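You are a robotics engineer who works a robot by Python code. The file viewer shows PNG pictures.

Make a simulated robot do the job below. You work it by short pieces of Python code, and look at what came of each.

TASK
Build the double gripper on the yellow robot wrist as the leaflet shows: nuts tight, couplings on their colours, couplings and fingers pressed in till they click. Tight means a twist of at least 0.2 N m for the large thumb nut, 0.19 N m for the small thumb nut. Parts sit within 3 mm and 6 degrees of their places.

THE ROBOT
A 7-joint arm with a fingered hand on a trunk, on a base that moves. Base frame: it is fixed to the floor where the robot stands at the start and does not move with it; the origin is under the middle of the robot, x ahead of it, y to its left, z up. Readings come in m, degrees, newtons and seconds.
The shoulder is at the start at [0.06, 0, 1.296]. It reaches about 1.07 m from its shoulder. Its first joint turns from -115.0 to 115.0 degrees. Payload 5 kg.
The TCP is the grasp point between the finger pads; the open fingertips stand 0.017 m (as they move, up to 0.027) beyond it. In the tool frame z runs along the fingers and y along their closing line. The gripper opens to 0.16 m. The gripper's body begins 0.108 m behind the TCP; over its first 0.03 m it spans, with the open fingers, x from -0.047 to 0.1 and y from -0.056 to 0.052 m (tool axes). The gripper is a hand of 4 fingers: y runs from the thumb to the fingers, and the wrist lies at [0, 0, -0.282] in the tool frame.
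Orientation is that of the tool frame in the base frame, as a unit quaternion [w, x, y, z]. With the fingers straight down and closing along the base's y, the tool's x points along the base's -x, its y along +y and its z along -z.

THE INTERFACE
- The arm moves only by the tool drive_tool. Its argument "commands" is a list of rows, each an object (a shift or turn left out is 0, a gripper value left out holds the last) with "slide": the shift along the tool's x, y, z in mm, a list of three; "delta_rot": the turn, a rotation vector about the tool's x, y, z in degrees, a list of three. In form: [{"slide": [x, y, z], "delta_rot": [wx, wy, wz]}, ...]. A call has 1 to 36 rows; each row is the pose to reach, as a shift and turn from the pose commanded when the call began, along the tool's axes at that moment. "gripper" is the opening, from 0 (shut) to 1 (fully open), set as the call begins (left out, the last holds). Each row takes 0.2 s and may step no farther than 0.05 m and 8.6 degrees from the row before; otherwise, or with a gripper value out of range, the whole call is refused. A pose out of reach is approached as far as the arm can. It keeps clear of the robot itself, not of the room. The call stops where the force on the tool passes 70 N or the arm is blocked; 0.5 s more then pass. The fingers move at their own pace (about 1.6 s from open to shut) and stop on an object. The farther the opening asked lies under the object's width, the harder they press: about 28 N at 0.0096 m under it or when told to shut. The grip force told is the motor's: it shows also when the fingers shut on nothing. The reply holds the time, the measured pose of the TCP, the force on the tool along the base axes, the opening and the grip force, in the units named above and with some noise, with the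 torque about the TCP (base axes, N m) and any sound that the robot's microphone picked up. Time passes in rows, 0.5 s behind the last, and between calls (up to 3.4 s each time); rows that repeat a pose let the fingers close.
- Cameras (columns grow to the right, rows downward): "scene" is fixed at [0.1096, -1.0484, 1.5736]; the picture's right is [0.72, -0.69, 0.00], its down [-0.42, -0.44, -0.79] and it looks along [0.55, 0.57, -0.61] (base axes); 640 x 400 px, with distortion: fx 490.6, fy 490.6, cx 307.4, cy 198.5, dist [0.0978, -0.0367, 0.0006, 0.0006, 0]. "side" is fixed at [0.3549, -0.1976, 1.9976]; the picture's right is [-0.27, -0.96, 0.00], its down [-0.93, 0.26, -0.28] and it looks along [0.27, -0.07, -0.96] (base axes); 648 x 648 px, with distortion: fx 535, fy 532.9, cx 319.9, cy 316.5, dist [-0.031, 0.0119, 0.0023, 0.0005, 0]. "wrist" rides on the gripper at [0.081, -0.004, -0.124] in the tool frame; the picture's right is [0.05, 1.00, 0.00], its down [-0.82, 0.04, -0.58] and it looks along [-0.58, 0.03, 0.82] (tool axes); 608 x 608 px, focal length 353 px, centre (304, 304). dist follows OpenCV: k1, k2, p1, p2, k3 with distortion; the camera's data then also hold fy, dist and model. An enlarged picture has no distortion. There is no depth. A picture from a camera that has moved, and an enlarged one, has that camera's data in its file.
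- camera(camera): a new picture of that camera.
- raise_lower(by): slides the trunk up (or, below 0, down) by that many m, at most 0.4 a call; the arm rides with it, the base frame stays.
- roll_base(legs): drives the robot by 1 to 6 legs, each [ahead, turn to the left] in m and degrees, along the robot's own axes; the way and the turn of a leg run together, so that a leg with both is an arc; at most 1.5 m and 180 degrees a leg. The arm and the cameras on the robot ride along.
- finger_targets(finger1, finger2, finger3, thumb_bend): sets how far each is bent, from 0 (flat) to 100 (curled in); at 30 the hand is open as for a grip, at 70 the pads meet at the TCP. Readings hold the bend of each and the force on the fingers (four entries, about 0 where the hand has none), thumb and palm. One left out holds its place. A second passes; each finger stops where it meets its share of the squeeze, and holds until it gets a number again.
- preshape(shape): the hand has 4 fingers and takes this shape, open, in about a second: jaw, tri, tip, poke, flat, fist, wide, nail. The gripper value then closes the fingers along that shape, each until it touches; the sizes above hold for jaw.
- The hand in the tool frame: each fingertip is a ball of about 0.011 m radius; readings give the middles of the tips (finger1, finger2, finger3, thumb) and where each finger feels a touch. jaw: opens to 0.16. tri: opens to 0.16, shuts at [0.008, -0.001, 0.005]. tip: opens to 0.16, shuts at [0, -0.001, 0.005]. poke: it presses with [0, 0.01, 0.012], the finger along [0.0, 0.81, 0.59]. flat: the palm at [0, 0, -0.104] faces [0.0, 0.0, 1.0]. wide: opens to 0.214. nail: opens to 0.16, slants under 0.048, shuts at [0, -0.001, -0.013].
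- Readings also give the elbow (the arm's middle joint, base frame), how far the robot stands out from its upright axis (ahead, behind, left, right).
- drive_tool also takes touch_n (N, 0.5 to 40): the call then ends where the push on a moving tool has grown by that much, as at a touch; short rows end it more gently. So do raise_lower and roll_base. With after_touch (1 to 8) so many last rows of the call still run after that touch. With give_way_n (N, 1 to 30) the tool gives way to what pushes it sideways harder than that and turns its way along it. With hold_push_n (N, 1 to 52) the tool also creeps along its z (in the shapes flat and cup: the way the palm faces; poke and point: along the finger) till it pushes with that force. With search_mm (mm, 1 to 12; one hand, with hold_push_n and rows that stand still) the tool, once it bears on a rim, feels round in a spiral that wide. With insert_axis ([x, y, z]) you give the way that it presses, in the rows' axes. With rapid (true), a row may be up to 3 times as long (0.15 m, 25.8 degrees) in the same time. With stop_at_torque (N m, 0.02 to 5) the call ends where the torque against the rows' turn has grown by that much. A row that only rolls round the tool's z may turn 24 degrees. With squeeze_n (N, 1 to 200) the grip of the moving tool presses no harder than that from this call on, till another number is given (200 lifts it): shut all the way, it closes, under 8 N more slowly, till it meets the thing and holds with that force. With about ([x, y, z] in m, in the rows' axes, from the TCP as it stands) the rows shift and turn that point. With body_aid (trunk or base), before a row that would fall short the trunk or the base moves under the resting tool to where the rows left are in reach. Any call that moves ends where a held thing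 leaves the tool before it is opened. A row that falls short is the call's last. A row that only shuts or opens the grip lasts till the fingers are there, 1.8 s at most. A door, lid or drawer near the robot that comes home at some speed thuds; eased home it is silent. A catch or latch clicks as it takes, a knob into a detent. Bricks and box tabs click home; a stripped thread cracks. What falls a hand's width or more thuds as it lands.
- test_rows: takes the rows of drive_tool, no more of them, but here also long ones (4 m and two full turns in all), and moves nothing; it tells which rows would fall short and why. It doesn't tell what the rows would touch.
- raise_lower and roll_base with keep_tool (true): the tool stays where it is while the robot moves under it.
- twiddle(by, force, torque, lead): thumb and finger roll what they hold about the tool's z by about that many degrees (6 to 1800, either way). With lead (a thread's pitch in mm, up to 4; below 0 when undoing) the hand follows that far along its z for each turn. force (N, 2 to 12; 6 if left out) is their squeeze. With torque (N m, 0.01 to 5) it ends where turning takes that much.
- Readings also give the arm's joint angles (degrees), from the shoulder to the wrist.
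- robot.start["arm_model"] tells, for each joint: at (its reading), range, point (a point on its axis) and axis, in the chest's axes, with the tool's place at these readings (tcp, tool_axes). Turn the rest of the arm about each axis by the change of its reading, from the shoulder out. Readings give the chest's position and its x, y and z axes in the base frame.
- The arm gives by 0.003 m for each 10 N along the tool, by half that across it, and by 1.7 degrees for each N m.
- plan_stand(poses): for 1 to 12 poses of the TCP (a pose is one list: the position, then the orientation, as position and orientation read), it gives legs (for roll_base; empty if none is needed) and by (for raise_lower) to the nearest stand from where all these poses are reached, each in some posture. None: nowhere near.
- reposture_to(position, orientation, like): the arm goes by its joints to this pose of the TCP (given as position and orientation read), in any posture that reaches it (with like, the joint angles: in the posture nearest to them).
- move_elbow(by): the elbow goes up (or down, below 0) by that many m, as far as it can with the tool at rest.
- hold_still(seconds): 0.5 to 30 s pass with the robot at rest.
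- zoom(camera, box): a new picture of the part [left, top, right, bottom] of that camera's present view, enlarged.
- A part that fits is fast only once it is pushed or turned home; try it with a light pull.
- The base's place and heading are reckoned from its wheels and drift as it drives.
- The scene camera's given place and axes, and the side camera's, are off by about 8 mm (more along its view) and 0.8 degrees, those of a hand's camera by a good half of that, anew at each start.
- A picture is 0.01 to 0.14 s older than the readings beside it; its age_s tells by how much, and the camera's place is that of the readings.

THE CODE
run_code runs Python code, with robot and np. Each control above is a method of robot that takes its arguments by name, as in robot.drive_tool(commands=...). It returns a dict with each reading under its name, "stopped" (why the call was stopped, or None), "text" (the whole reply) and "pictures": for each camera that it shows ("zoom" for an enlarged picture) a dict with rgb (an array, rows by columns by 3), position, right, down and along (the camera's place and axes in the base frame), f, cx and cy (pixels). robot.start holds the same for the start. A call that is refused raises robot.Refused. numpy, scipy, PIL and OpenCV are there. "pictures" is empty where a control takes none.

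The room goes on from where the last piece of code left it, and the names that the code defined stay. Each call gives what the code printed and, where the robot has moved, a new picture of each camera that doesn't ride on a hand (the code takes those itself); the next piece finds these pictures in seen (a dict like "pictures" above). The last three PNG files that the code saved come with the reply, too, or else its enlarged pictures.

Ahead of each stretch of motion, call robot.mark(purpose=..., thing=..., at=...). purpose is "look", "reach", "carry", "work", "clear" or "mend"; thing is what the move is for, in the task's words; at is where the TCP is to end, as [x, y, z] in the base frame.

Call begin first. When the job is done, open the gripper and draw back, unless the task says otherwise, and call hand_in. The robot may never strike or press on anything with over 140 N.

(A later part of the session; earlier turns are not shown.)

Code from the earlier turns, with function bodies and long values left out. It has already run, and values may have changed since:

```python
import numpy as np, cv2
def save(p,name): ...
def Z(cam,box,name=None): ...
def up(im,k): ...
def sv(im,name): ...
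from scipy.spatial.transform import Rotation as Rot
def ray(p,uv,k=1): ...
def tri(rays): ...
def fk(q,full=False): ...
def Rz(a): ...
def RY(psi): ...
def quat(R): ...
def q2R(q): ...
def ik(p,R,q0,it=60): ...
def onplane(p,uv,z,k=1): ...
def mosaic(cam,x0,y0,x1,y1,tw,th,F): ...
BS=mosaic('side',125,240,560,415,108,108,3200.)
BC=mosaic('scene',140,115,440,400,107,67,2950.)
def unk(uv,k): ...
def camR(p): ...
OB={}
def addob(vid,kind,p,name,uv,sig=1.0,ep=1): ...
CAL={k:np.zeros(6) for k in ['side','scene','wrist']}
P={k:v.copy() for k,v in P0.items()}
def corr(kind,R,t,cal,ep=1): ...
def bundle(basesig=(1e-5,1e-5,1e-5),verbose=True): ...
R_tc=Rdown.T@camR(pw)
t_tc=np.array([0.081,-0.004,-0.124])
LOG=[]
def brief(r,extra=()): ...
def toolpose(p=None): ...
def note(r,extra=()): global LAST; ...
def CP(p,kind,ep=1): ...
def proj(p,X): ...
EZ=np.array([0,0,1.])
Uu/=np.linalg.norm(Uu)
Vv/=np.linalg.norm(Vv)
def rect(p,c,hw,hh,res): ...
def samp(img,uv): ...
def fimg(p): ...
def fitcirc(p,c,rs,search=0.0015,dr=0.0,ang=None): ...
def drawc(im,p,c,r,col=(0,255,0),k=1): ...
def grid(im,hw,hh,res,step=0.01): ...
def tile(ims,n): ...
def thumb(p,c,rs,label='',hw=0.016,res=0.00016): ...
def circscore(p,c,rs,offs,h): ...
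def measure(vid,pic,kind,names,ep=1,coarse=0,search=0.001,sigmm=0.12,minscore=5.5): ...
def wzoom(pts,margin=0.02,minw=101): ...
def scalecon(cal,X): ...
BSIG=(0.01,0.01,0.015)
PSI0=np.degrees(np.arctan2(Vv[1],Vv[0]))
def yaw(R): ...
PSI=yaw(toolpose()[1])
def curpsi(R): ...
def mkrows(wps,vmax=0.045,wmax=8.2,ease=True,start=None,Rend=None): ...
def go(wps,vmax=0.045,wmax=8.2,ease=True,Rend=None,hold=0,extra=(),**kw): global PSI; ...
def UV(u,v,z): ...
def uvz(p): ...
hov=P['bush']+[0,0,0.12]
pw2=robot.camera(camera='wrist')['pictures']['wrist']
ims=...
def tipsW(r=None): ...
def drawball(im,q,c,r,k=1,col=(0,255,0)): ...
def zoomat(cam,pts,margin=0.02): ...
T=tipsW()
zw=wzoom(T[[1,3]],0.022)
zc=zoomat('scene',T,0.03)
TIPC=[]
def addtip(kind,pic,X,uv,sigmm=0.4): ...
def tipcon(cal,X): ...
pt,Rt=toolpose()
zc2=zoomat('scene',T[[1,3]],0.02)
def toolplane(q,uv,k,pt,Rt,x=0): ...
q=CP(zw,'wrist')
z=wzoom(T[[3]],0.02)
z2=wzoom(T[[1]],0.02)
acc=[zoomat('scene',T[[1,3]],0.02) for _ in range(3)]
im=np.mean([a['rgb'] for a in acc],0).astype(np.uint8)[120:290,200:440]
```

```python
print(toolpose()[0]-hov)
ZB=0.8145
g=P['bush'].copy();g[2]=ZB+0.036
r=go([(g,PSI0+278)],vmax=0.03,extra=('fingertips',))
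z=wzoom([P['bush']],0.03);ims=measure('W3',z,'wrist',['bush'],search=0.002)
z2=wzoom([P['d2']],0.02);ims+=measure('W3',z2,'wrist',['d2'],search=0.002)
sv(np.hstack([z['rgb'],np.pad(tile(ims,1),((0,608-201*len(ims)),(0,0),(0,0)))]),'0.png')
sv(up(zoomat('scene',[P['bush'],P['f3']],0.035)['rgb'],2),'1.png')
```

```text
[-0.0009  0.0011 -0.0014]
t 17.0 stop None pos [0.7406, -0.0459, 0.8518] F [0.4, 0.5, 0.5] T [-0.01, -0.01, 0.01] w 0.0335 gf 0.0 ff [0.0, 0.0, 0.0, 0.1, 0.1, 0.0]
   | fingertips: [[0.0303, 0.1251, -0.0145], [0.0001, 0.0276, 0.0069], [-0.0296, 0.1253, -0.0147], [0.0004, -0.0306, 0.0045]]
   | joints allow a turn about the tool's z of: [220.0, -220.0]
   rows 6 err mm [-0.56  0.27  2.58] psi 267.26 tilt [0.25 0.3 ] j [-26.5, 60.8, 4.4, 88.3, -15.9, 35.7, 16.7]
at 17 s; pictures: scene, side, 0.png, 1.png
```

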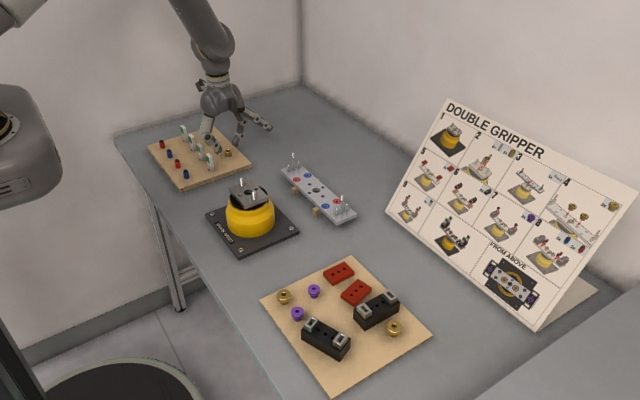

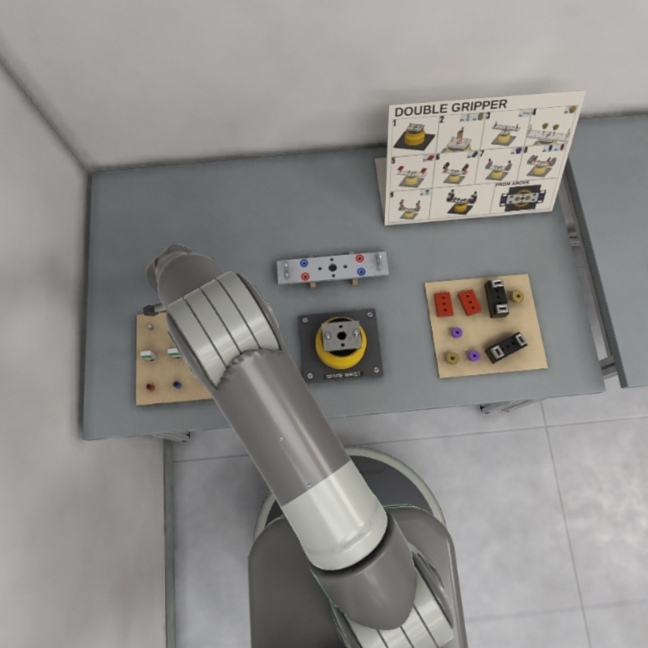

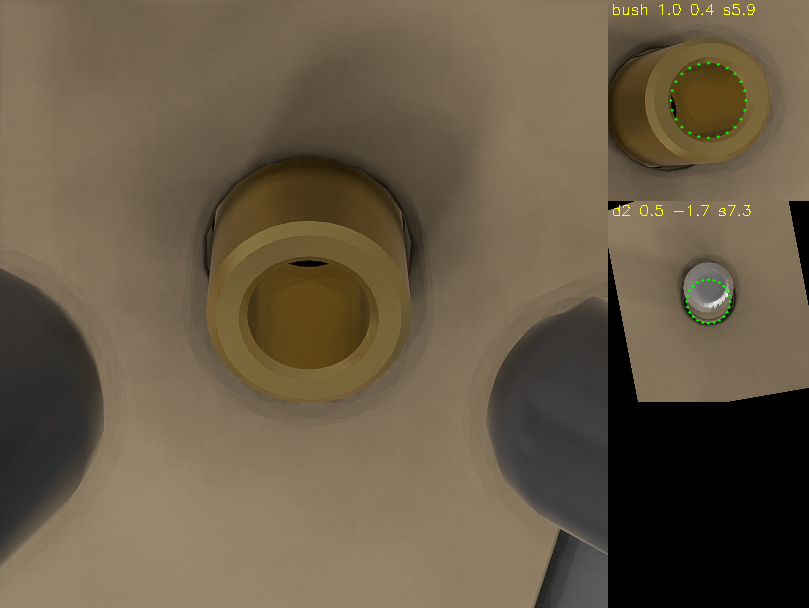

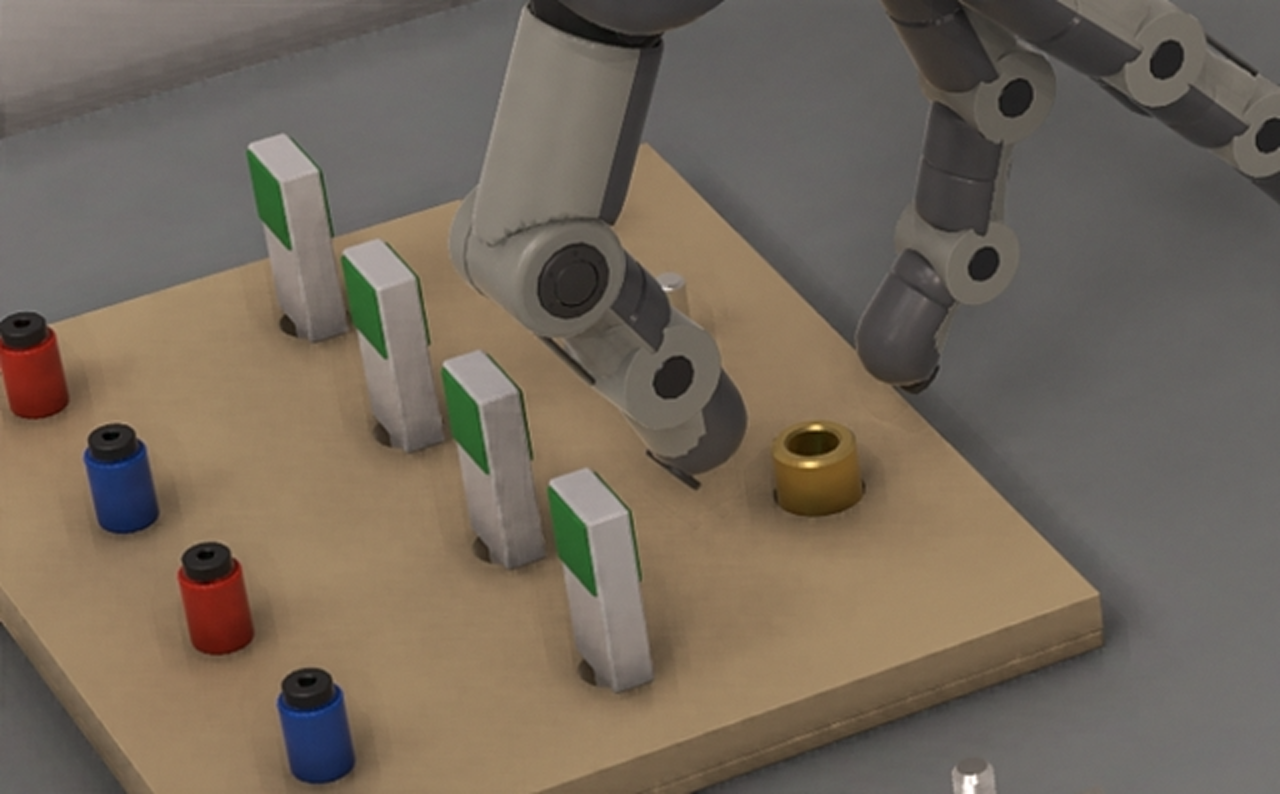

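```python
del OB[('W3','d2')]; del OB[('W3','bush')]
g=P['bush'].copy();g[2]=ZB+0.0165
r=go([(g,PSI0+278)],vmax=0.003,touch_n=2.5,extra=('fingertips',))
print(r['text'])
z=wzoom([P['bush']],0.03);save(z,'0.png')
sv(up(zoomat('scene',[P['bush']],0.035)['rgb'],2),'1.png')
print(toolpose()[0][2]-ZB)
```

```text
t 19.2 stop stopped in row 9: the force on the tool changed by as much as was asked; the commanded pose now lies on the row's line, as far along as the tool got pos [0.7422, -0.047, 0.8339] F [0.1, 0.4, 0.3] T [0.01, 0.01, -0.05] w 0.0349 gf 0.1 ff [0.0, 0.4, 0.1, 0.0, 0.0, 0.0]
   | fingertips: [[0.0303, 0.1251, -0.0145], [-0.0004, 0.0267, 0.0065], [-0.0296, 0.1253, -0.0147], [0.0004, -0.0306, 0.0045]]
   | touch: [-, [-0.0006, 0.0258, 0.0188], -, -]
   | joints allow a turn about the tool's z of: [220.0, -210.0]
   | stopped in row 9: the force on the tool changed by as much as was asked; the commanded pose now lies on the row's line, as far along as the tool got
   rows 10 err mm [ 1.88 -1.36  3.05] psi 267.32 tilt [-0.23 -0.03] j [-26.8, 63.4, 4.1, 86.1, -16.0, 35.7, 16.8]
time: 19.2
position: [0.7422, -0.047, 0.8339]
orientation: [-0.002, 0.724, 0.69, -0.001]
ft_force: [0.1, 0.4, 0.3]
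ft_torque: [0.01, 0.01, -0.05]
grip_width: 0.0349
grip_force: 0.1
shape: tip
bend: [1.0, 62.0, 1.0, 61.0]
finger forces: [0.0, 0.4, 0.1, 0.0, 0.0, 0.0]
fingertips: [[0.0303, 0.1251, -0.0145], [-0.0004, 0.0267, 0.0065], [-0.0296, 0.1253, -0.0147], [0.0004, -0.0306, 0.0045]]
touch: [-, [-0.0006, 0.0258, 0.0188], -, -]
joint angles: [-26.8, 63.4, 4.1, 86.1, -16.0, 35.7, 16.8]
elbow: [0.5254, -0.1321, 1.4337]
joints allow a turn about the tool's z of: [220.0, -210.0]
trunk travel left (down, up): [-0.905, 0.085]
robot x, y, heading: [0.117, -0.2239, -11.7]
stands out: [0.722, 0.302, 0.403, 0.345]
chest position: [0.1164, -0.2225, 1.2951]
chest axes: [[0.9804, -0.1969, 0.0], [0.1969, 0.9804, -0.0001], [0.0, 0.0001, 1.0]]
stopped in row 9: the force on the tool changed by as much as was asked; the commanded pose now lies on the row's line, as far along as the tool got
0.019546476572756655
at 19 s; pictures: scene, side, 0.png, 1.png
```

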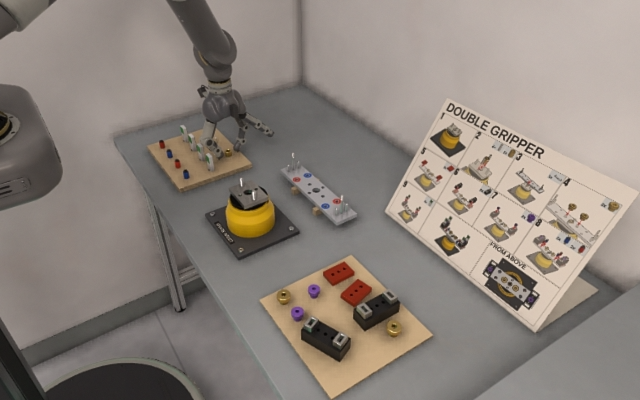

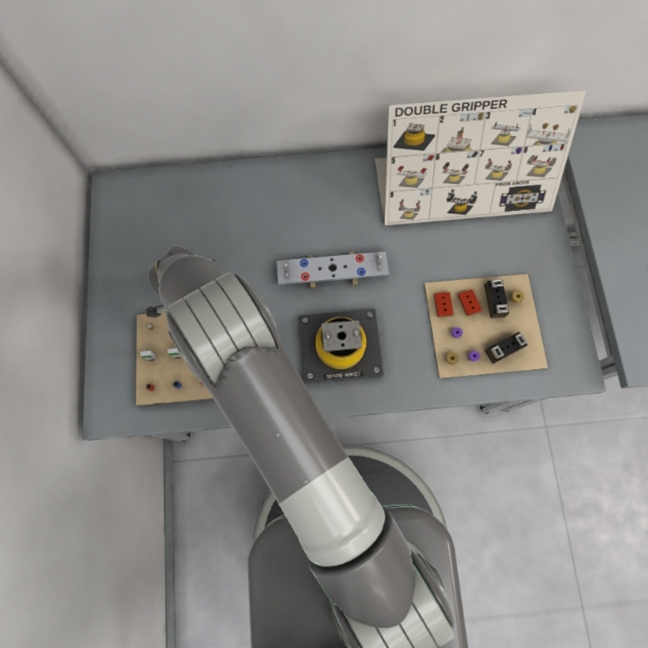

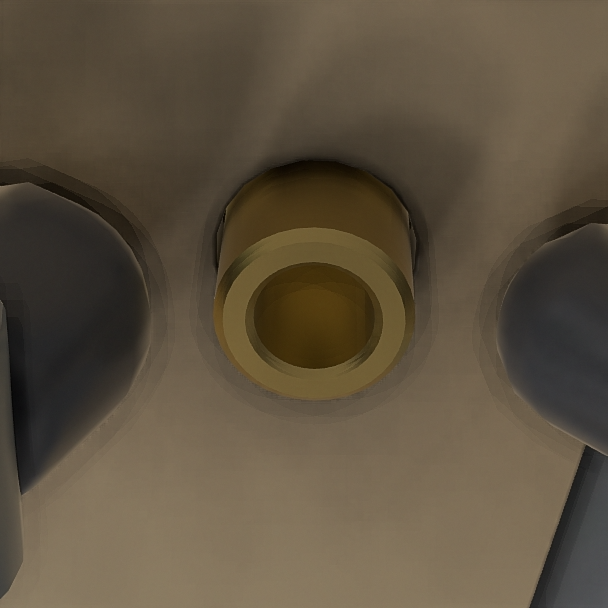

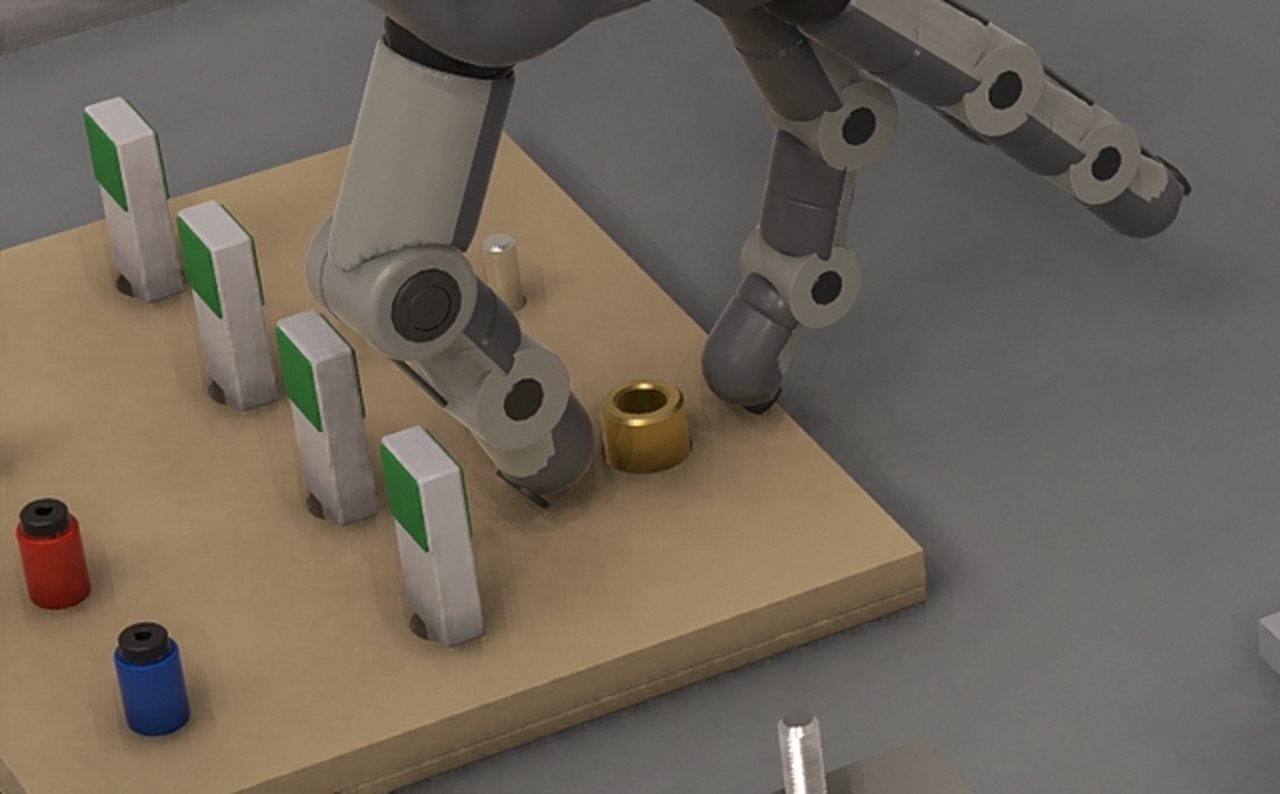

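```python
pm,Rm=toolpose()
# commanded pose, tracked from here on
tl=np.radians([0.06,-0.12]);Rc=Rot.from_rotvec([tl[1],-tl[0],0]).as_matrix()@RY(PSI0+278)
print(np.degrees(Rc[:2,2]))
CMD=[np.r_[P['bush'][:2]+[0.00146,-0.0014],pm[2]],Rc]
ERR=[]
def drive(rows,extra=(),**kw):
    global PSI
    p0,R0=CMD
    r=robot.drive_tool(commands=rows,**kw);note(r,extra);p,R=toolpose()
    sl=np.array([[0,0,0]]+[w.get('slide',[0,0,0]) for w in rows],float)/1000;rv=np.array([[0,0,0]]+[w.get('delta_rot',[0,0,0]) for w in rows],float)
    odd=r['stopped'] or any(k in kw for k in('hold_push_n','give_way_n','search_mm'))
    if not odd:
        CMD[:]=[p0+R0@sl[-1],R0@Rot.from_rotvec(np.radians(rv[-1])).as_matrix()];PSI=PSI-rv[-1][2]
    else:
        s=np.linspace(0,len(rows),len(rows)*50+1);X=np.array([np.interp(s,np.arange(len(sl)),c) for c in np.c_[sl,rv].T]).T
        Xp=p0+X[:,:3]@R0.T;Rs=Rot.from_matrix(R0)*Rot.from_rotvec(np.radians(X[:,3:]))
        i=np.argmin(np.linalg.norm(Xp-p,axis=1)+0.1*(Rs*Rot.from_matrix(R).inv()).magnitude())
        CMD[:]=[Xp[i],Rs[i].as_matrix()];PSI=PSI-X[i,5]
        if 'hold_push_n' in kw:
            F=np.array(r['ft_force']);CMD[0]=p-F*[0.00015,0.00015,0.0003]
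    PSI=curpsi(CMD[1]);e=(p-CMD[0])*1000;er=np.degrees(Rot.from_matrix(R@CMD[1].T).as_rotvec());ERR.append((p,e,er,bool(odd)))
    print('   rows',len(rows),'uvz',(uvz(p)*1000).round(2),'meas-cmd uvz',uvz(e).round(2),'rot',uvz(er).round(2),'psi-PSI0',round(curpsi(R)-PSI0,2),'j',r['joint angles'])
    return r
def go(wps,vmax=0.045,wmax=8.2,ease=True,Rend=None,hold=0,pre=0,extra=(),**kw):
    rows=mkrows(wps,vmax,wmax,ease,start=tuple(CMD),Rend=Rend);rows=[dict(slide=[0,0,0])]*pre+rows+[rows[-1]]*hold
    assert len(rows)<=36,len(rows)
    return drive(rows,extra,**kw)
def grip(w,n=1,**kw): return drive([dict(slide=[0,0,0])]*n,('fingertips',),gripper=w/0.16,**kw)
g=P['bush'].copy();g[2]=pm[2]+0.0002
r=go([(g,PSI0+278)],vmax=0.002,ease=False,hold=1)
```

```text
[ 0.06 -0.12]
t 19.9 stop None pos [0.7416, -0.0457, 0.8341] F [0.4, 0.0, 1.3] T [-0.02, 0.0, 0.02] w 0.0351 gf 0.1 ff [0.1, 0.1, 0.1, 0.0, 0.0, 0.0]
   | joints allow a turn about the tool's z of: [220.0, -220.0]
   rows 3 uvz [-91.74 737.02 835.85] meas-cmd uvz [-0.87  0.94  1.61] rot [-0.18  0.   -0.09] psi-PSI0 277.91 j [-26.9, 63.3, 4.0, 86.3, -16.0, 35.7, 16.9]
at 20 s; pictures: scene, side
```

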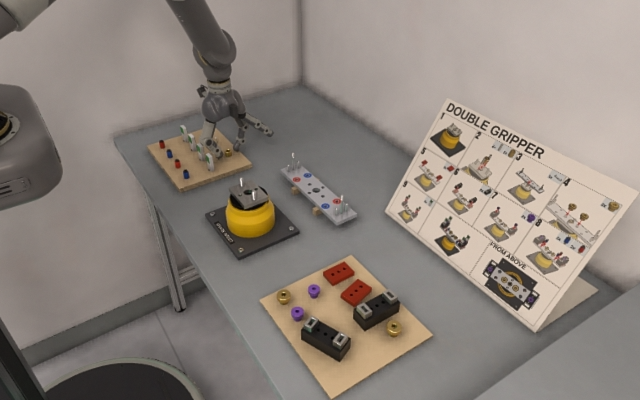

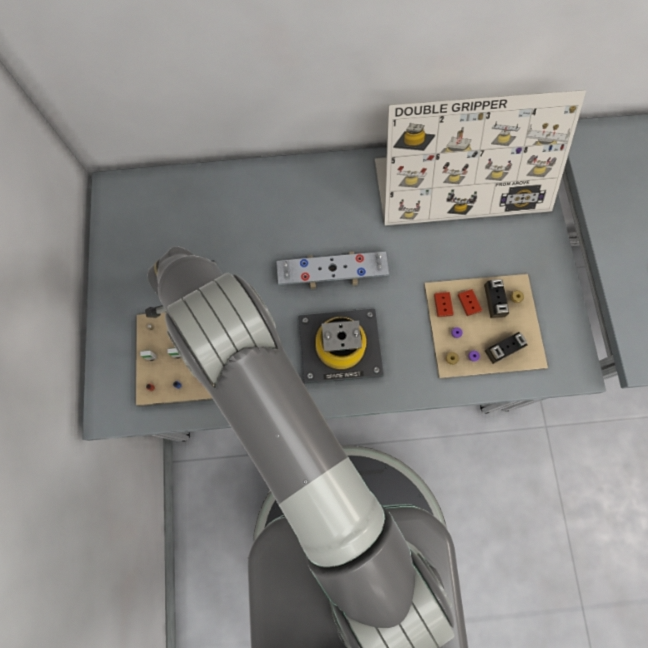

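```python
for a,b,c,d in LOG: print((np.array(a)-c)*1000,np.degrees(Rot.from_matrix(q2R(b)@d.T).as_rotvec()))
zprev=z
z=wzoom([P['bush']],0.03);save(z,'0.png')
def camtool(pic):
    """picture with its camera placed in the tool frame"""
    R,t=corr('wrist',R_tc,t_tc,CAL);q=dict(pic);q.update(position=t,right=R[:,0],down=R[:,1],along=R[:,2]);return q
def atpose(pic,p,R):
    Rc,t=corr('wrist',R@R_tc,p+R@t_tc,CAL);q=dict(pic);q.update(position=t,right=Rc[:,0],down=Rc[:,1],along=Rc[:,2]);return q
def fit3(q,c,rs,zs=np.arange(-0.004,0.0041,0.001),search=0.002,ang=None):
    out=[]
    for dz in zs:
        o=q['position'];c1=o+(c-o)*(c[2]+dz-o[2])/(c[2]-o[2]);cc,_,s=fitcirc(q,c1,rs,search,0,ang);out.append((s,cc))
    return out
for zz in (zprev,z):
    q=atpose(zz,CMD[0],CMD[1])
    for s,c in fit3(q,P['bush']+[0,0,0.001],[0.007,0.009],search=0.003): print(round(s,2),(CMD[1].T@(c-CMD[0])*1000).round(2))
    print()
```

```text
[-0.3399 -0.5032 -1.1411] [0.1109 0.0127 0.0553]
[-0.3882 -0.4711 -1.1756] [ 0.0896  0.0404 -0.0029]
[ 1.1081 -0.2505 -0.7065] [ 0.029  -0.1289 -0.0355]
[ 0.9283 -0.0556 -1.2763] [0.2635 0.1561 0.062 ]
[ 0.0854  0.4692 -0.1465] [ 0.1192  0.0118 -0.0769]
[ 0.2782 -0.2722 -1.7538] [ 0.0539  0.0683 -0.0662]
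4.21 [-2.45 -1.3   9.41]
4.13 [-1.87 -1.27  8.41]
4.06 [-1.28 -1.32  7.41]
4.01 [-0.75 -1.31  6.41]
3.91 [-0.19 -1.33  5.41]
3.82 [ 0.36 -1.37  4.41]
3.68 [ 0.91 -1.39  3.41]
3.55 [ 1.47 -1.45  2.41]
3.44 [ 2.01 -1.39  1.41]

4.13 [-3.33 -0.46  9.41]
4.05 [-2.74 -0.41  8.41]
3.99 [-2.17 -0.52  7.41]
3.92 [-1.6  -0.52  6.41]
3.81 [-1.06 -0.54  5.41]
3.72 [-0.5  -0.57  4.41]
3.6 [ 0.07 -0.57  3.41]
3.48 [ 0.62 -0.64  2.41]
3.41 [ 1.83 -0.16  1.41]
at 20 s; pictures: 0.png
```

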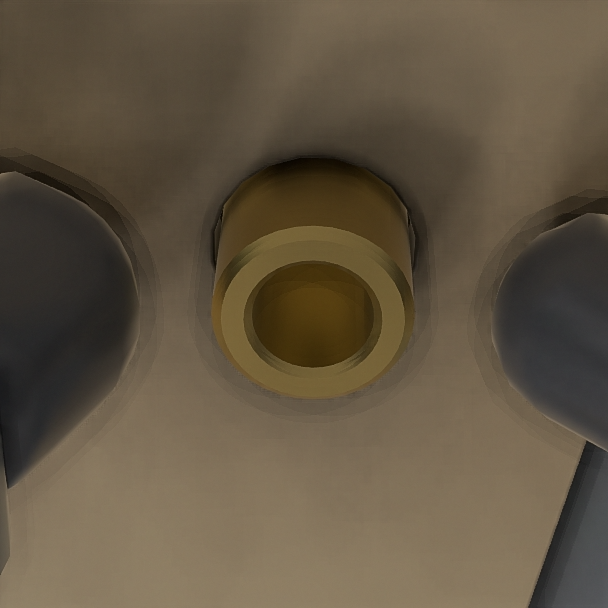

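```python
robot.mark(purpose='reach',thing='brass bush',at=[float(v) for v in CMD[0]])
r=grip(0,squeeze_n=12)
z=wzoom([P['bush']],0.03);save(z,'0.png')
sv(up(zoomat('scene',[P['bush']],0.035)['rgb'],2),'1.png')
```

```text
t 21.2 stop None pos [0.7416, -0.0458, 0.8341] F [0.5, 0.0, 1.2] T [-0.02, 0.02, -0.03] w 0.0158 gf 12.1 ff [0.1, 6.7, 0.1, 0.0, 6.7, 0.1]
   | mean force: [0.1, -0.11, -0.03]
   | fingertips: [[0.0299, 0.1204, -0.0114], [0.0002, 0.017, 0.0059], [-0.03, 0.1215, -0.0112], [-0.0007, -0.0207, 0.0044]]
   | touch: [-, [-0.0008, 0.0083, 0.0054], -, [0.001, -0.0108, 0.007]]
   | joints allow a turn about the tool's z of: [220.0, -220.0]
   rows 1 uvz [-91.63 736.97 835.85] meas-cmd uvz [-0.77  0.89  1.61] rot [-0.21 -0.   -0.09] psi-PSI0 277.91 j [-26.9, 63.3, 4.1, 86.3, -16.0, 35.7, 16.9]
at 21 s; pictures: scene, side, 0.png, 1.png
```

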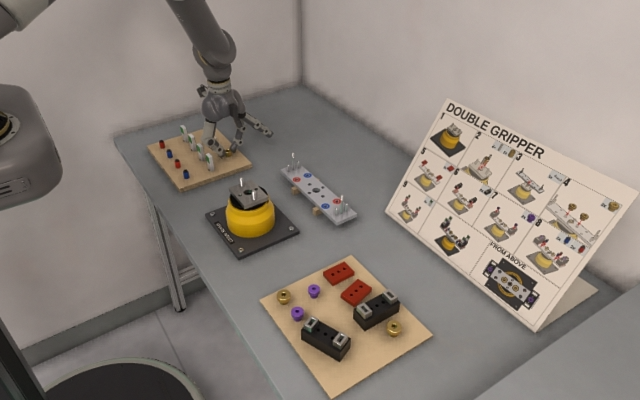

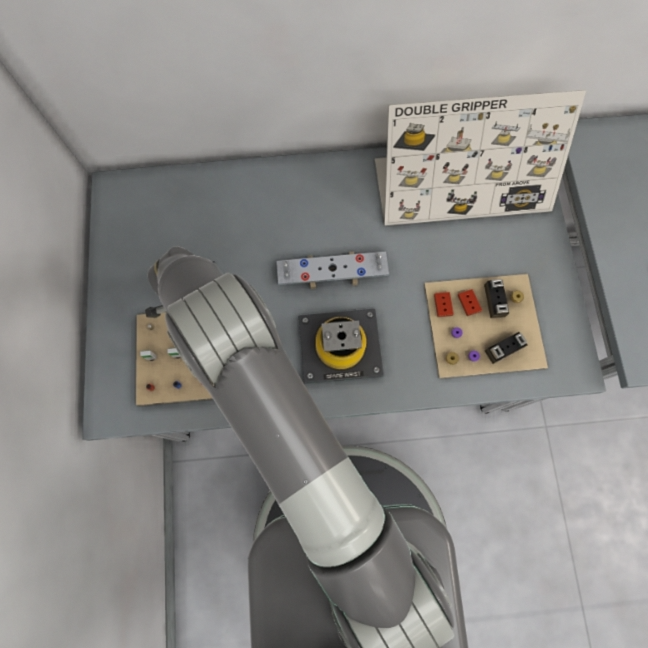

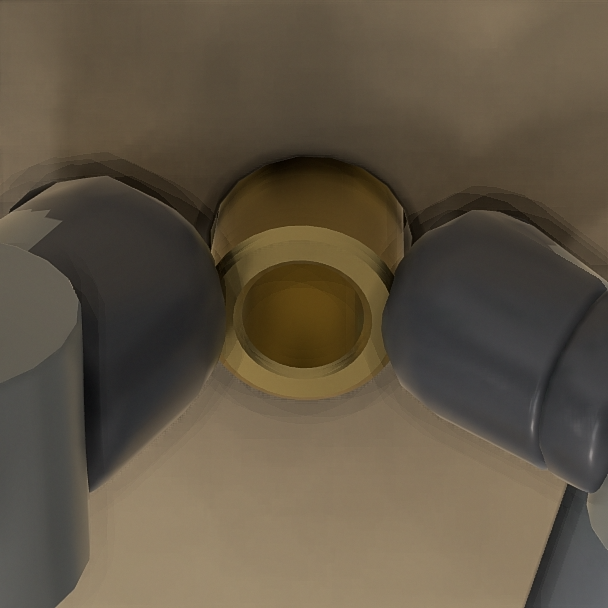

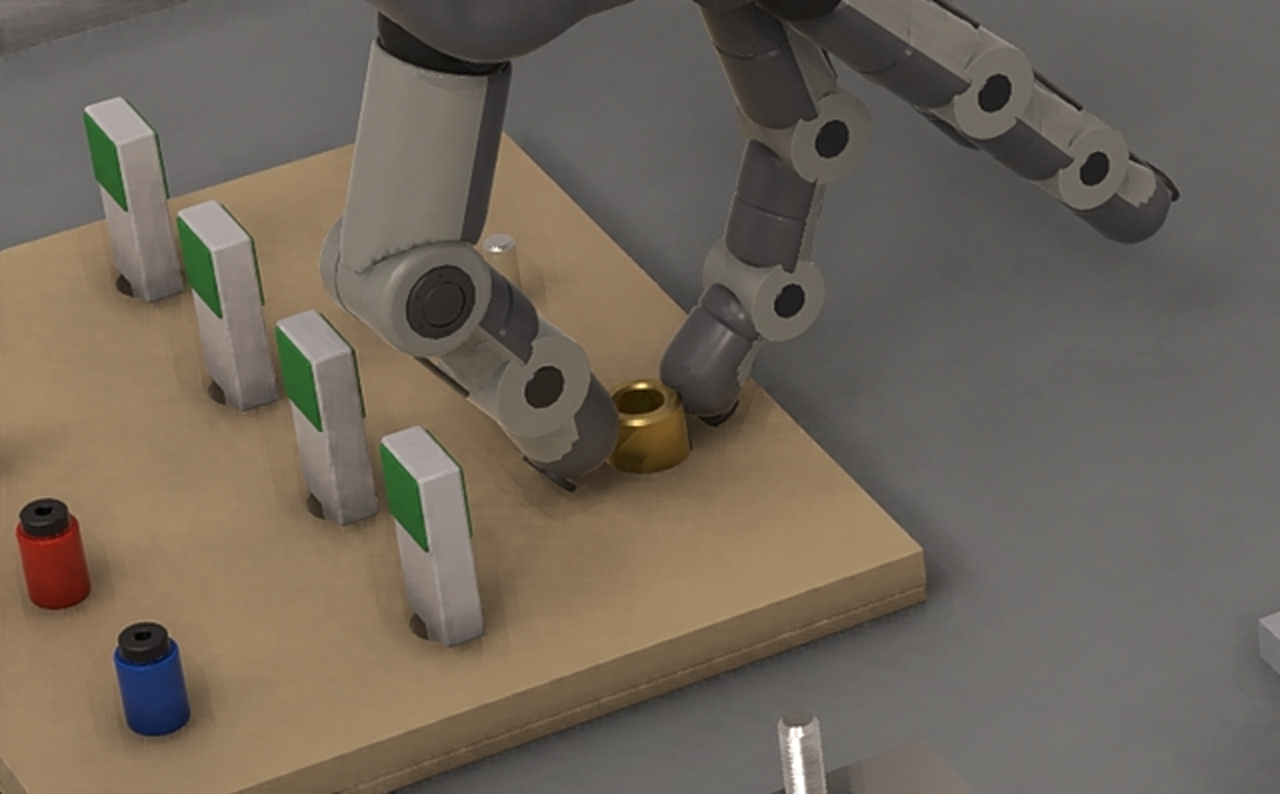

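```python
robot.mark(purpose='carry',thing='brass bush',at=[float(v) for v in P['wC']+[0,0,0.02]])
r=go([(CMD[0]+[0,0,0.03],PSI)],vmax=0.008,extra=('fingertips','touch'))
pb=CMD[0]+[0,0,-0.012]
z=wzoom([pb],0.03);save(z,'0.png')
zc=zoomat('scene',[pb],0.035);sv(up(zc['rgb'],2),'1.png')
```

```text
t 22.8 stop None pos [0.7406, -0.0445, 0.8633] F [0.8, -0.3, -0.4] T [0.0, -0.03, -0.04] w 0.015 gf 11.7 ff [0.1, 10.1, 0.0, 0.1, 9.5, 0.1]
   | fingertips: [[0.0299, 0.095, 0.0039], [0.0004, 0.0156, 0.0056], [-0.0302, 0.0941, 0.0033], [-0.0009, -0.0207, 0.0033]]
   | touch: [-, [-0.0008, 0.0092, 0.0063], -, [0.0012, -0.0105, 0.0068]]
   | joints allow a turn about the tool's z of: [220.0, -210.0]
   rows 6 uvz [-92.27 735.46 865.08] meas-cmd uvz [-1.4  -0.62  0.84] rot [-0.15 -0.08 -0.07] psi-PSI0 277.93 j [-26.9, 59.6, 4.2, 88.4, -16.2, 37.5, 16.3]
at 23 s; pictures: scene, side, 0.png, 1.png
```

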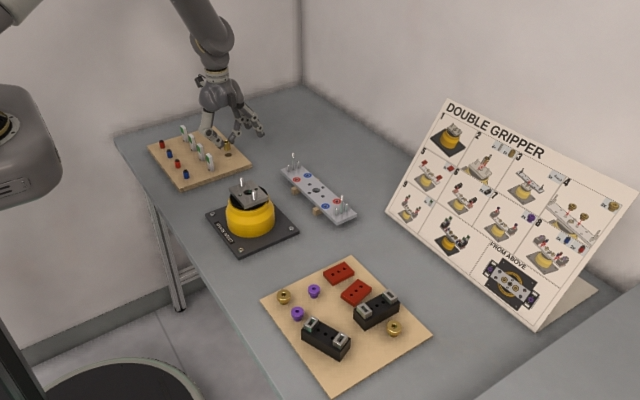

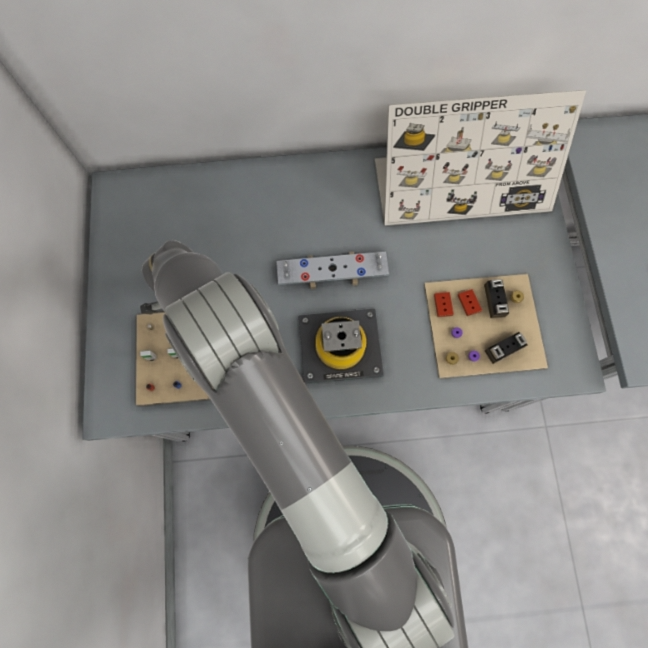

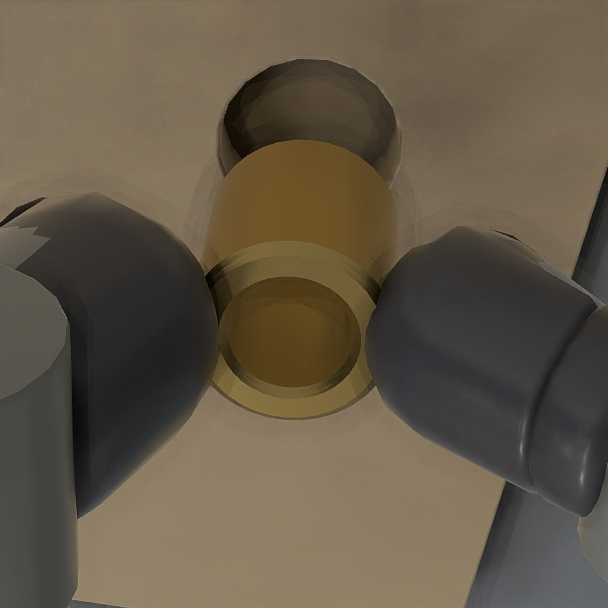

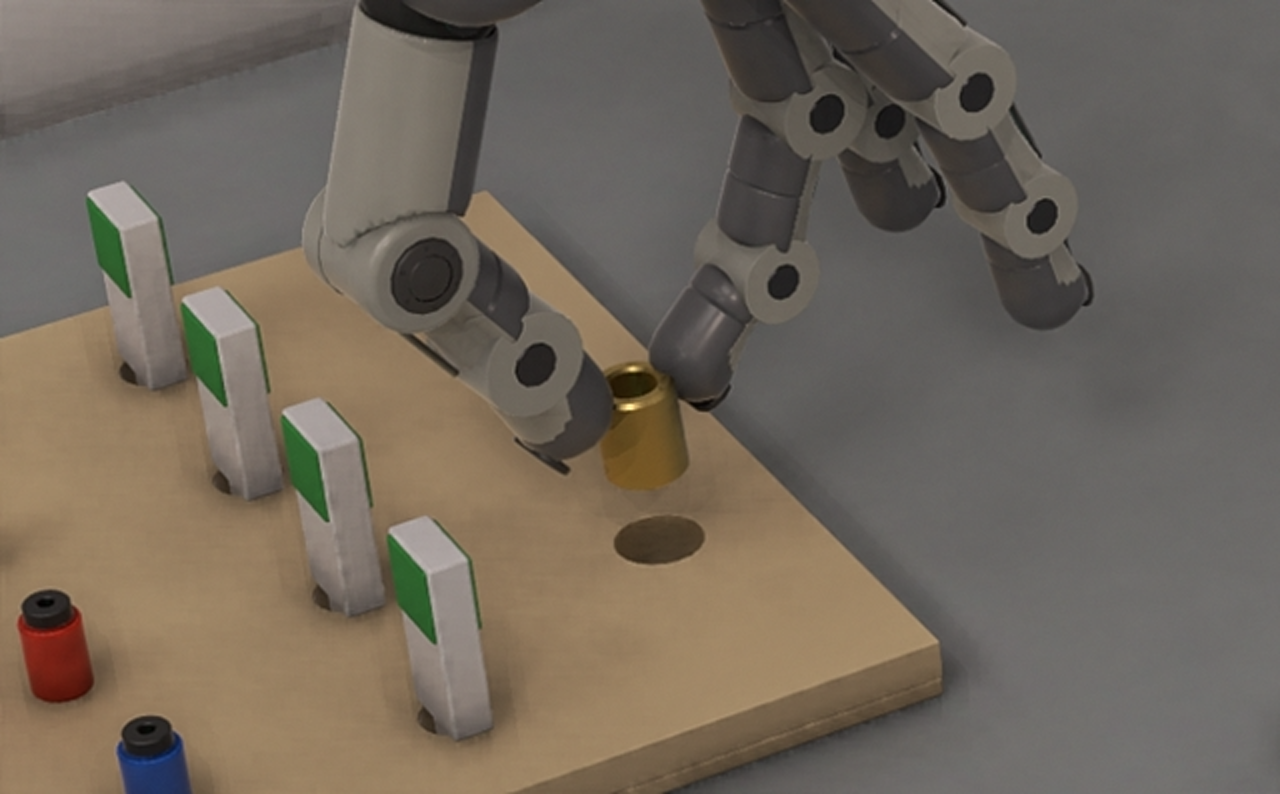

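```python
src=r'''
class Model:
    """edges and solids in mm, in the part's frame"""
    def __init__(s): s.pts=[];s.tan=[];s.sil=[];s.add=[];s.sub=[]
    def circle(s,r,z,c=(0,0),n=None):
        n=n or int(max(20,r*6));t=np.arange(n)*2*np.pi/n
        s.pts.append(np.c_[c[0]+r*np.cos(t),c[1]+r*np.sin(t),np.full(n,z)]);s.tan.append(np.c_[-np.sin(t),np.cos(t),0*t]);return s
    def line(s,a,b,step=1.5,end=0.8):
        a=np.array(a,float);b=np.array(b,float);L=np.linalg.norm(b-a);d=(b-a)/L;t=np.linspace(end,L-end,max(2,int(L/step)))
        s.pts.append(a+t[:,None]*d);s.tan.append(np.tile(d,(len(t),1)));return s
    def rectangle(s,hx,hy,z,c=(0,0),step=1.5):
        q=[(c[0]-hx,c[1]-hy,z),(c[0]+hx,c[1]-hy,z),(c[0]+hx,c[1]+hy,z),(c[0]-hx,c[1]+hy,z)]
        for i in range(4):s.line(q[i],q[(i+1)%4],step)
        return s
    def cyl(s,r,z0,z1,c=(0,0),sil=True):
        s.add.append(('c',r,z0,z1,c))
        if sil:s.sil.append((r,z0,z1,c))
        return s
    def hole(s,r,z0,z1,c=(0,0)): s.sub.append(('c',r,z0,z1,c));return s
    def box(s,hx,hy,z0,z1,c=(0,0),edges=True,step=1.5):
        s.add.append(('b',(hx,hy),z0,z1,c))
        if edges:
            s.rectangle(hx,hy,z0,c,step);s.rectangle(hx,hy,z1,c,step)
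            for a in(-1,1):
                for b in(-1,1):s.line((c[0]+a*hx,c[1]+b*hy,z0),(c[0]+a*hx,c[1]+b*hy,z1),step)
        return s
    def inside(s,X,m=0.12):
        def f(k,r,z0,z1,c,m):
            dx=X[...,0]-c[0];dy=X[...,1]-c[1];zz=(X[...,2]>z0+m)&(X[...,2]<z1-m)
            return zz&((dx*dx+dy*dy<(r-m)**2) if k=='c' else (np.abs(dx)<r[0]-m)&(np.abs(dy)<r[1]-m))
        o=np.zeros(X.shape[:-1],bool)
        for a in s.add:o|=f(*a,m)
        for a in s.sub:o&=~f(*a,-m)
        return o
    def edges(s,cam):
        p=list(s.pts);t=list(s.tan)
        for r,z0,z1,c in s.sil:
            d=cam[:2]-c;L=np.linalg.norm(d)
            if L<r*1.2:continue
            a0=np.arctan2(d[1],d[0]);da=np.arccos(r/L);zz=np.linspace(z0+.4,z1-.4,max(2,int((z1-z0)/0.8)))
            for a in(a0-da,a0+da):
                p.append(np.c_[np.full(len(zz),c[0]+r*np.cos(a)),np.full(len(zz),c[1]+r*np.sin(a)),zz]);t.append(np.tile([0,0,1.],(len(zz),1)))
        return np.vstack(p),np.vstack(t)
def handcaps(p,R,tips=None):
    T=np.array(tips or LAST['fingertips']);caps=[]
    for i,t in enumerate(T):
        if i==3: a=t+[0,-.011,-.021];b=np.array([t[0],-.045+t[1]*.55,-.052]);c=np.array([0,-.04,-.115]);rr=(.0138,.0155,.018)
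        elif t[1]<0.07: a=t+[0,.018,-.018];b=np.array([t[0],.042+t[1]*.6,-.051]);c=np.array([t[0],.04,-.105]);rr=(.0115,.0125,.014)
        else: a=t+[0,-.004,-.025];b=np.array([t[0],.04+t[1]*.42,-.058]);c=np.array([t[0],.04,-.105]);rr=(.0115,.0125,.014)
        caps+=[(t,a,rr[0]),(a,b,rr[1]),(b,c,rr[2])]
    caps.append((np.array([0,-.025,-.145]),np.array([0,.025,-.145]),.046))
    return [(p+R@a,p+R@b,r) for a,b,r in caps]
def visible(X,cam,occ,caps):
    d=cam-X;L=np.linalg.norm(d,axis=1,keepdims=True);d/=L;ok=np.ones(len(X),bool)
    s=np.r_[np.arange(0.0003,0.012,0.0004),np.arange(0.012,0.11,0.001)]
    Y=X[:,None,:]+d[:,None,:]*s[None,:,None]
    for m,p,R in occ: ok&=~m.inside((Y-p)@R*1000).any(1)
    if caps:
        Y=X[:,None,:]+d[:,None,:]*np.minimum(np.arange(0,0.3,0.003)[None,:,None],L[:,:,None]-0.02)
        for a,b,r in caps:
            t=np.clip((Y-a)@(b-a)/((b-a)@(b-a)),0,1);ok&=(np.linalg.norm(Y-a-t[...,None]*(b-a),axis=-1)>r).all(1)
    return ok
def edgepts(m,p,R,q,occ=(),caps=None):
    E,Tn=m.edges(R.T@(q['position']-p)*1000);E=E/1000;X=p+E@R.T
    ok=visible(X,q['position'],[(m,p,R)]+list(occ),caps);uv=proj(q,X);H,Wd=q['rgb'].shape[:2]
    ok&=(uv[:,0]>4)&(uv[:,0]<Wd-5)&(uv[:,1]>4)&(uv[:,1]<H-5)
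    E=E[ok];X=X[ok];uv=uv[ok];t=proj(q,X+Tn[ok]@R.T*1e-4)-uv;t/=np.linalg.norm(t,axis=1,keepdims=True)+1e-12
    return E,X,uv,np.c_[-t[:,1],t[:,0]]
def edgefit(m,p,R,views,occ=(),caps=None,sp=(3,3,3),sr=(4,4,4),steps=(2.5,1.8,1.2,.8,.5,.35,.25),verbose=True):
    """pose of model m from its edges; sp mm and sr degrees are the priors' widths along the part's axes"""
    p0,R0=p.copy(),R.copy();x=np.zeros(6);sg=np.r_[np.array(sp)*1e-3,np.radians(sr)]
    pose=lambda x:(p0+R0@x[:3],R0@Rot.from_rotvec(x[3:]).as_matrix())
    for w in steps:
        p,R=pose(x);D=[]
        for q in views:
            E,X,uv,n=edgepts(m,p,R,q,occ,caps)
            if len(E)<3:continue
            k=q['f']/np.linalg.norm(p-q['position'])/1000;wp=max(w*k,1.5);s=np.arange(-np.ceil(wp*1.5)-1,np.ceil(wp*1.5)+1.01,0.5)
            tt=np.c_[n[:,1],-n[:,0]];im=fimg(q)
            pr=sum(samp(im,uv[:,None,:]+n[:,None,:]*s[None,:,None]+tt[:,None,:]*j) for j in(-1,0,1))/3
            g=np.linalg.norm(pr[:,3:]-pr[:,:-3],axis=-1);sm=(s[3:]+s[:-3])/2
            pk=np.zeros_like(g,bool);pk[:,1:-1]=(g[:,1:-1]>=g[:,:-2])&(g[:,1:-1]>g[:,2:])
            i=(np.sqrt(g)*pk*np.exp(-.5*(sm/wp)**2)).argmax(1).clip(1,len(sm)-2);a=np.arange(len(E));g0,g1,g2=g[a,i-1],g[a,i],g[a,i+1]
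            off=sm[i]+0.5*np.clip(.5*(g0-g2)/(g0-2*g1+g2-1e-9),-1,1);wt=np.clip((g1-2)/8,0,1)*pk[a,i]
            D.append((q,E,uv+n*off[:,None],n,wt,k))
        def res(x):
            p,R=pose(x)
            return np.concatenate([((proj(q,p+E@R.T)-tg)*n).sum(1)/max(w*k*.35,.7)*wt for q,E,tg,n,wt,k in D])
        for it in range(4):
            r0=res(x);J=np.array([(res(x+np.eye(6)[j]*1e-6)-r0)/1e-6 for j in range(6)]).T;W=1/(1+r0**2)*0.25
            Hs=J.T@(J*W[:,None])+np.diag(1/sg**2);x=x-np.linalg.solve(Hs,J.T@(W*r0)+x/sg**2)
    sd=np.sqrt(np.diag(np.linalg.inv(Hs)))
    if verbose:print('   fit d',(x[:3]*1000).round(2),np.degrees(x[3:]).round(2),'sd',(sd[:3]*1000).round(2),np.degrees(sd[3:]).round(2),'n',[len(d[1]) for d in D],'inl',round(float(((np.abs(r0)<1)&(r0!=0)).mean()),2))
    return pose(x)
def overlay(q,items,caps=None,k=1.5,gain=1.0,crop=None):
    im=np.clip(up(q['rgb'],k)*gain,0,255).astype(np.uint8);cols=[(0,255,0),(255,0,255),(0,255,255),(255,255,0)];first=None
    for j,(m,p,R) in enumerate(items):
        E,X,uv,n=edgepts(m,p,R,q,[it for i,it in enumerate(items) if i!=j],caps)
        for u in (uv+.5)*k-.5:cv2.circle(im,(int(u[0]*16),int(u[1]*16)),12,cols[j%4],-1,cv2.LINE_AA,4)
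    return im
def tiltof(R): return np.degrees(uvz(R[:,2])[:2]).round(2)
RT0=np.array([Uu,Vv,EZ]).T
'''
open('lib1.py','w').write(src);exec(src)
def mk_bush(L=24):
    m=Model().circle(9,0).circle(7,0).circle(6,-1).circle(9.95,-1).circle(9.95,-L+1).circle(9,-L)
    m.cyl(9.95,-L+1,-1).cyl(9,-L,0,sil=False).hole(6,-L-1,1).hole(7,-1,1);return m
pt,Rt=toolpose();caps=handcaps(pt,Rt);vw=CP(z,'wrist');vc=CP(zc,'scene')
for L in(23,24,25,26):
    Mb=mk_bush(L);pb,Rb=edgefit(Mb,pt+Rt@[-.001,-.002,.0055],RT0,[vw,vc],caps=caps);print(L,Rt.T@(pb-pt)*1000,tiltof(Rb))
Mb=mk_bush(24);pb,Rb=edgefit(Mb,pt+Rt@[-.001,-.002,.0055],RT0,[vw,vc],caps=caps)
sv(overlay(vw,[(Mb,pb,Rb)],caps),'0.png');sv(overlay(vc,[(Mb,pb,Rb)],caps,k=4)[500:1200,900:1700],'1.png')
```

```text
fit d [ 0.46  1.03 -1.48] [ 1.38 -0.55 -0.02] sd [0.05 0.05 0.08] [0.33 0.33 4.  ] n [164, 164] inl 0.48
23 [-1.5925 -1.042   6.9782] [-0.55 -1.38]
   fit d [ 0.35  0.97 -1.2 ] [ 3.31  0.43 -0.15] sd [0.05 0.05 0.07] [0.18 0.22 4.  ] n [167, 163] inl 0.55
24 [-1.4779 -1.0829  6.6989] [ 0.43 -3.3 ]
   fit d [-0.14  0.98 -0.45] [ 3.01 -0.93  3.31] sd [0.05 0.05 0.08] [0.18 0.19 1.1 ] n [166, 161] inl 0.55
25 [-0.9937 -1.0042  5.9462] [-0.84 -3.04]
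   fit d [-0.36  0.96 -0.07] [3.04 0.45 2.6 ] sd [0.06 0.05 0.08] [0.19 0.33 1.6 ] n [171, 162] inl 0.56
26 [-0.7746 -1.0016  5.568 ] [ 0.52 -3.03]
   fit d [ 0.35  0.97 -1.2 ] [ 3.31  0.43 -0.15] sd [0.05 0.05 0.07] [0.18 0.22 4.  ] n [167, 163] inl 0.55
at 23 s; pictures: 0.png, 1.png
```

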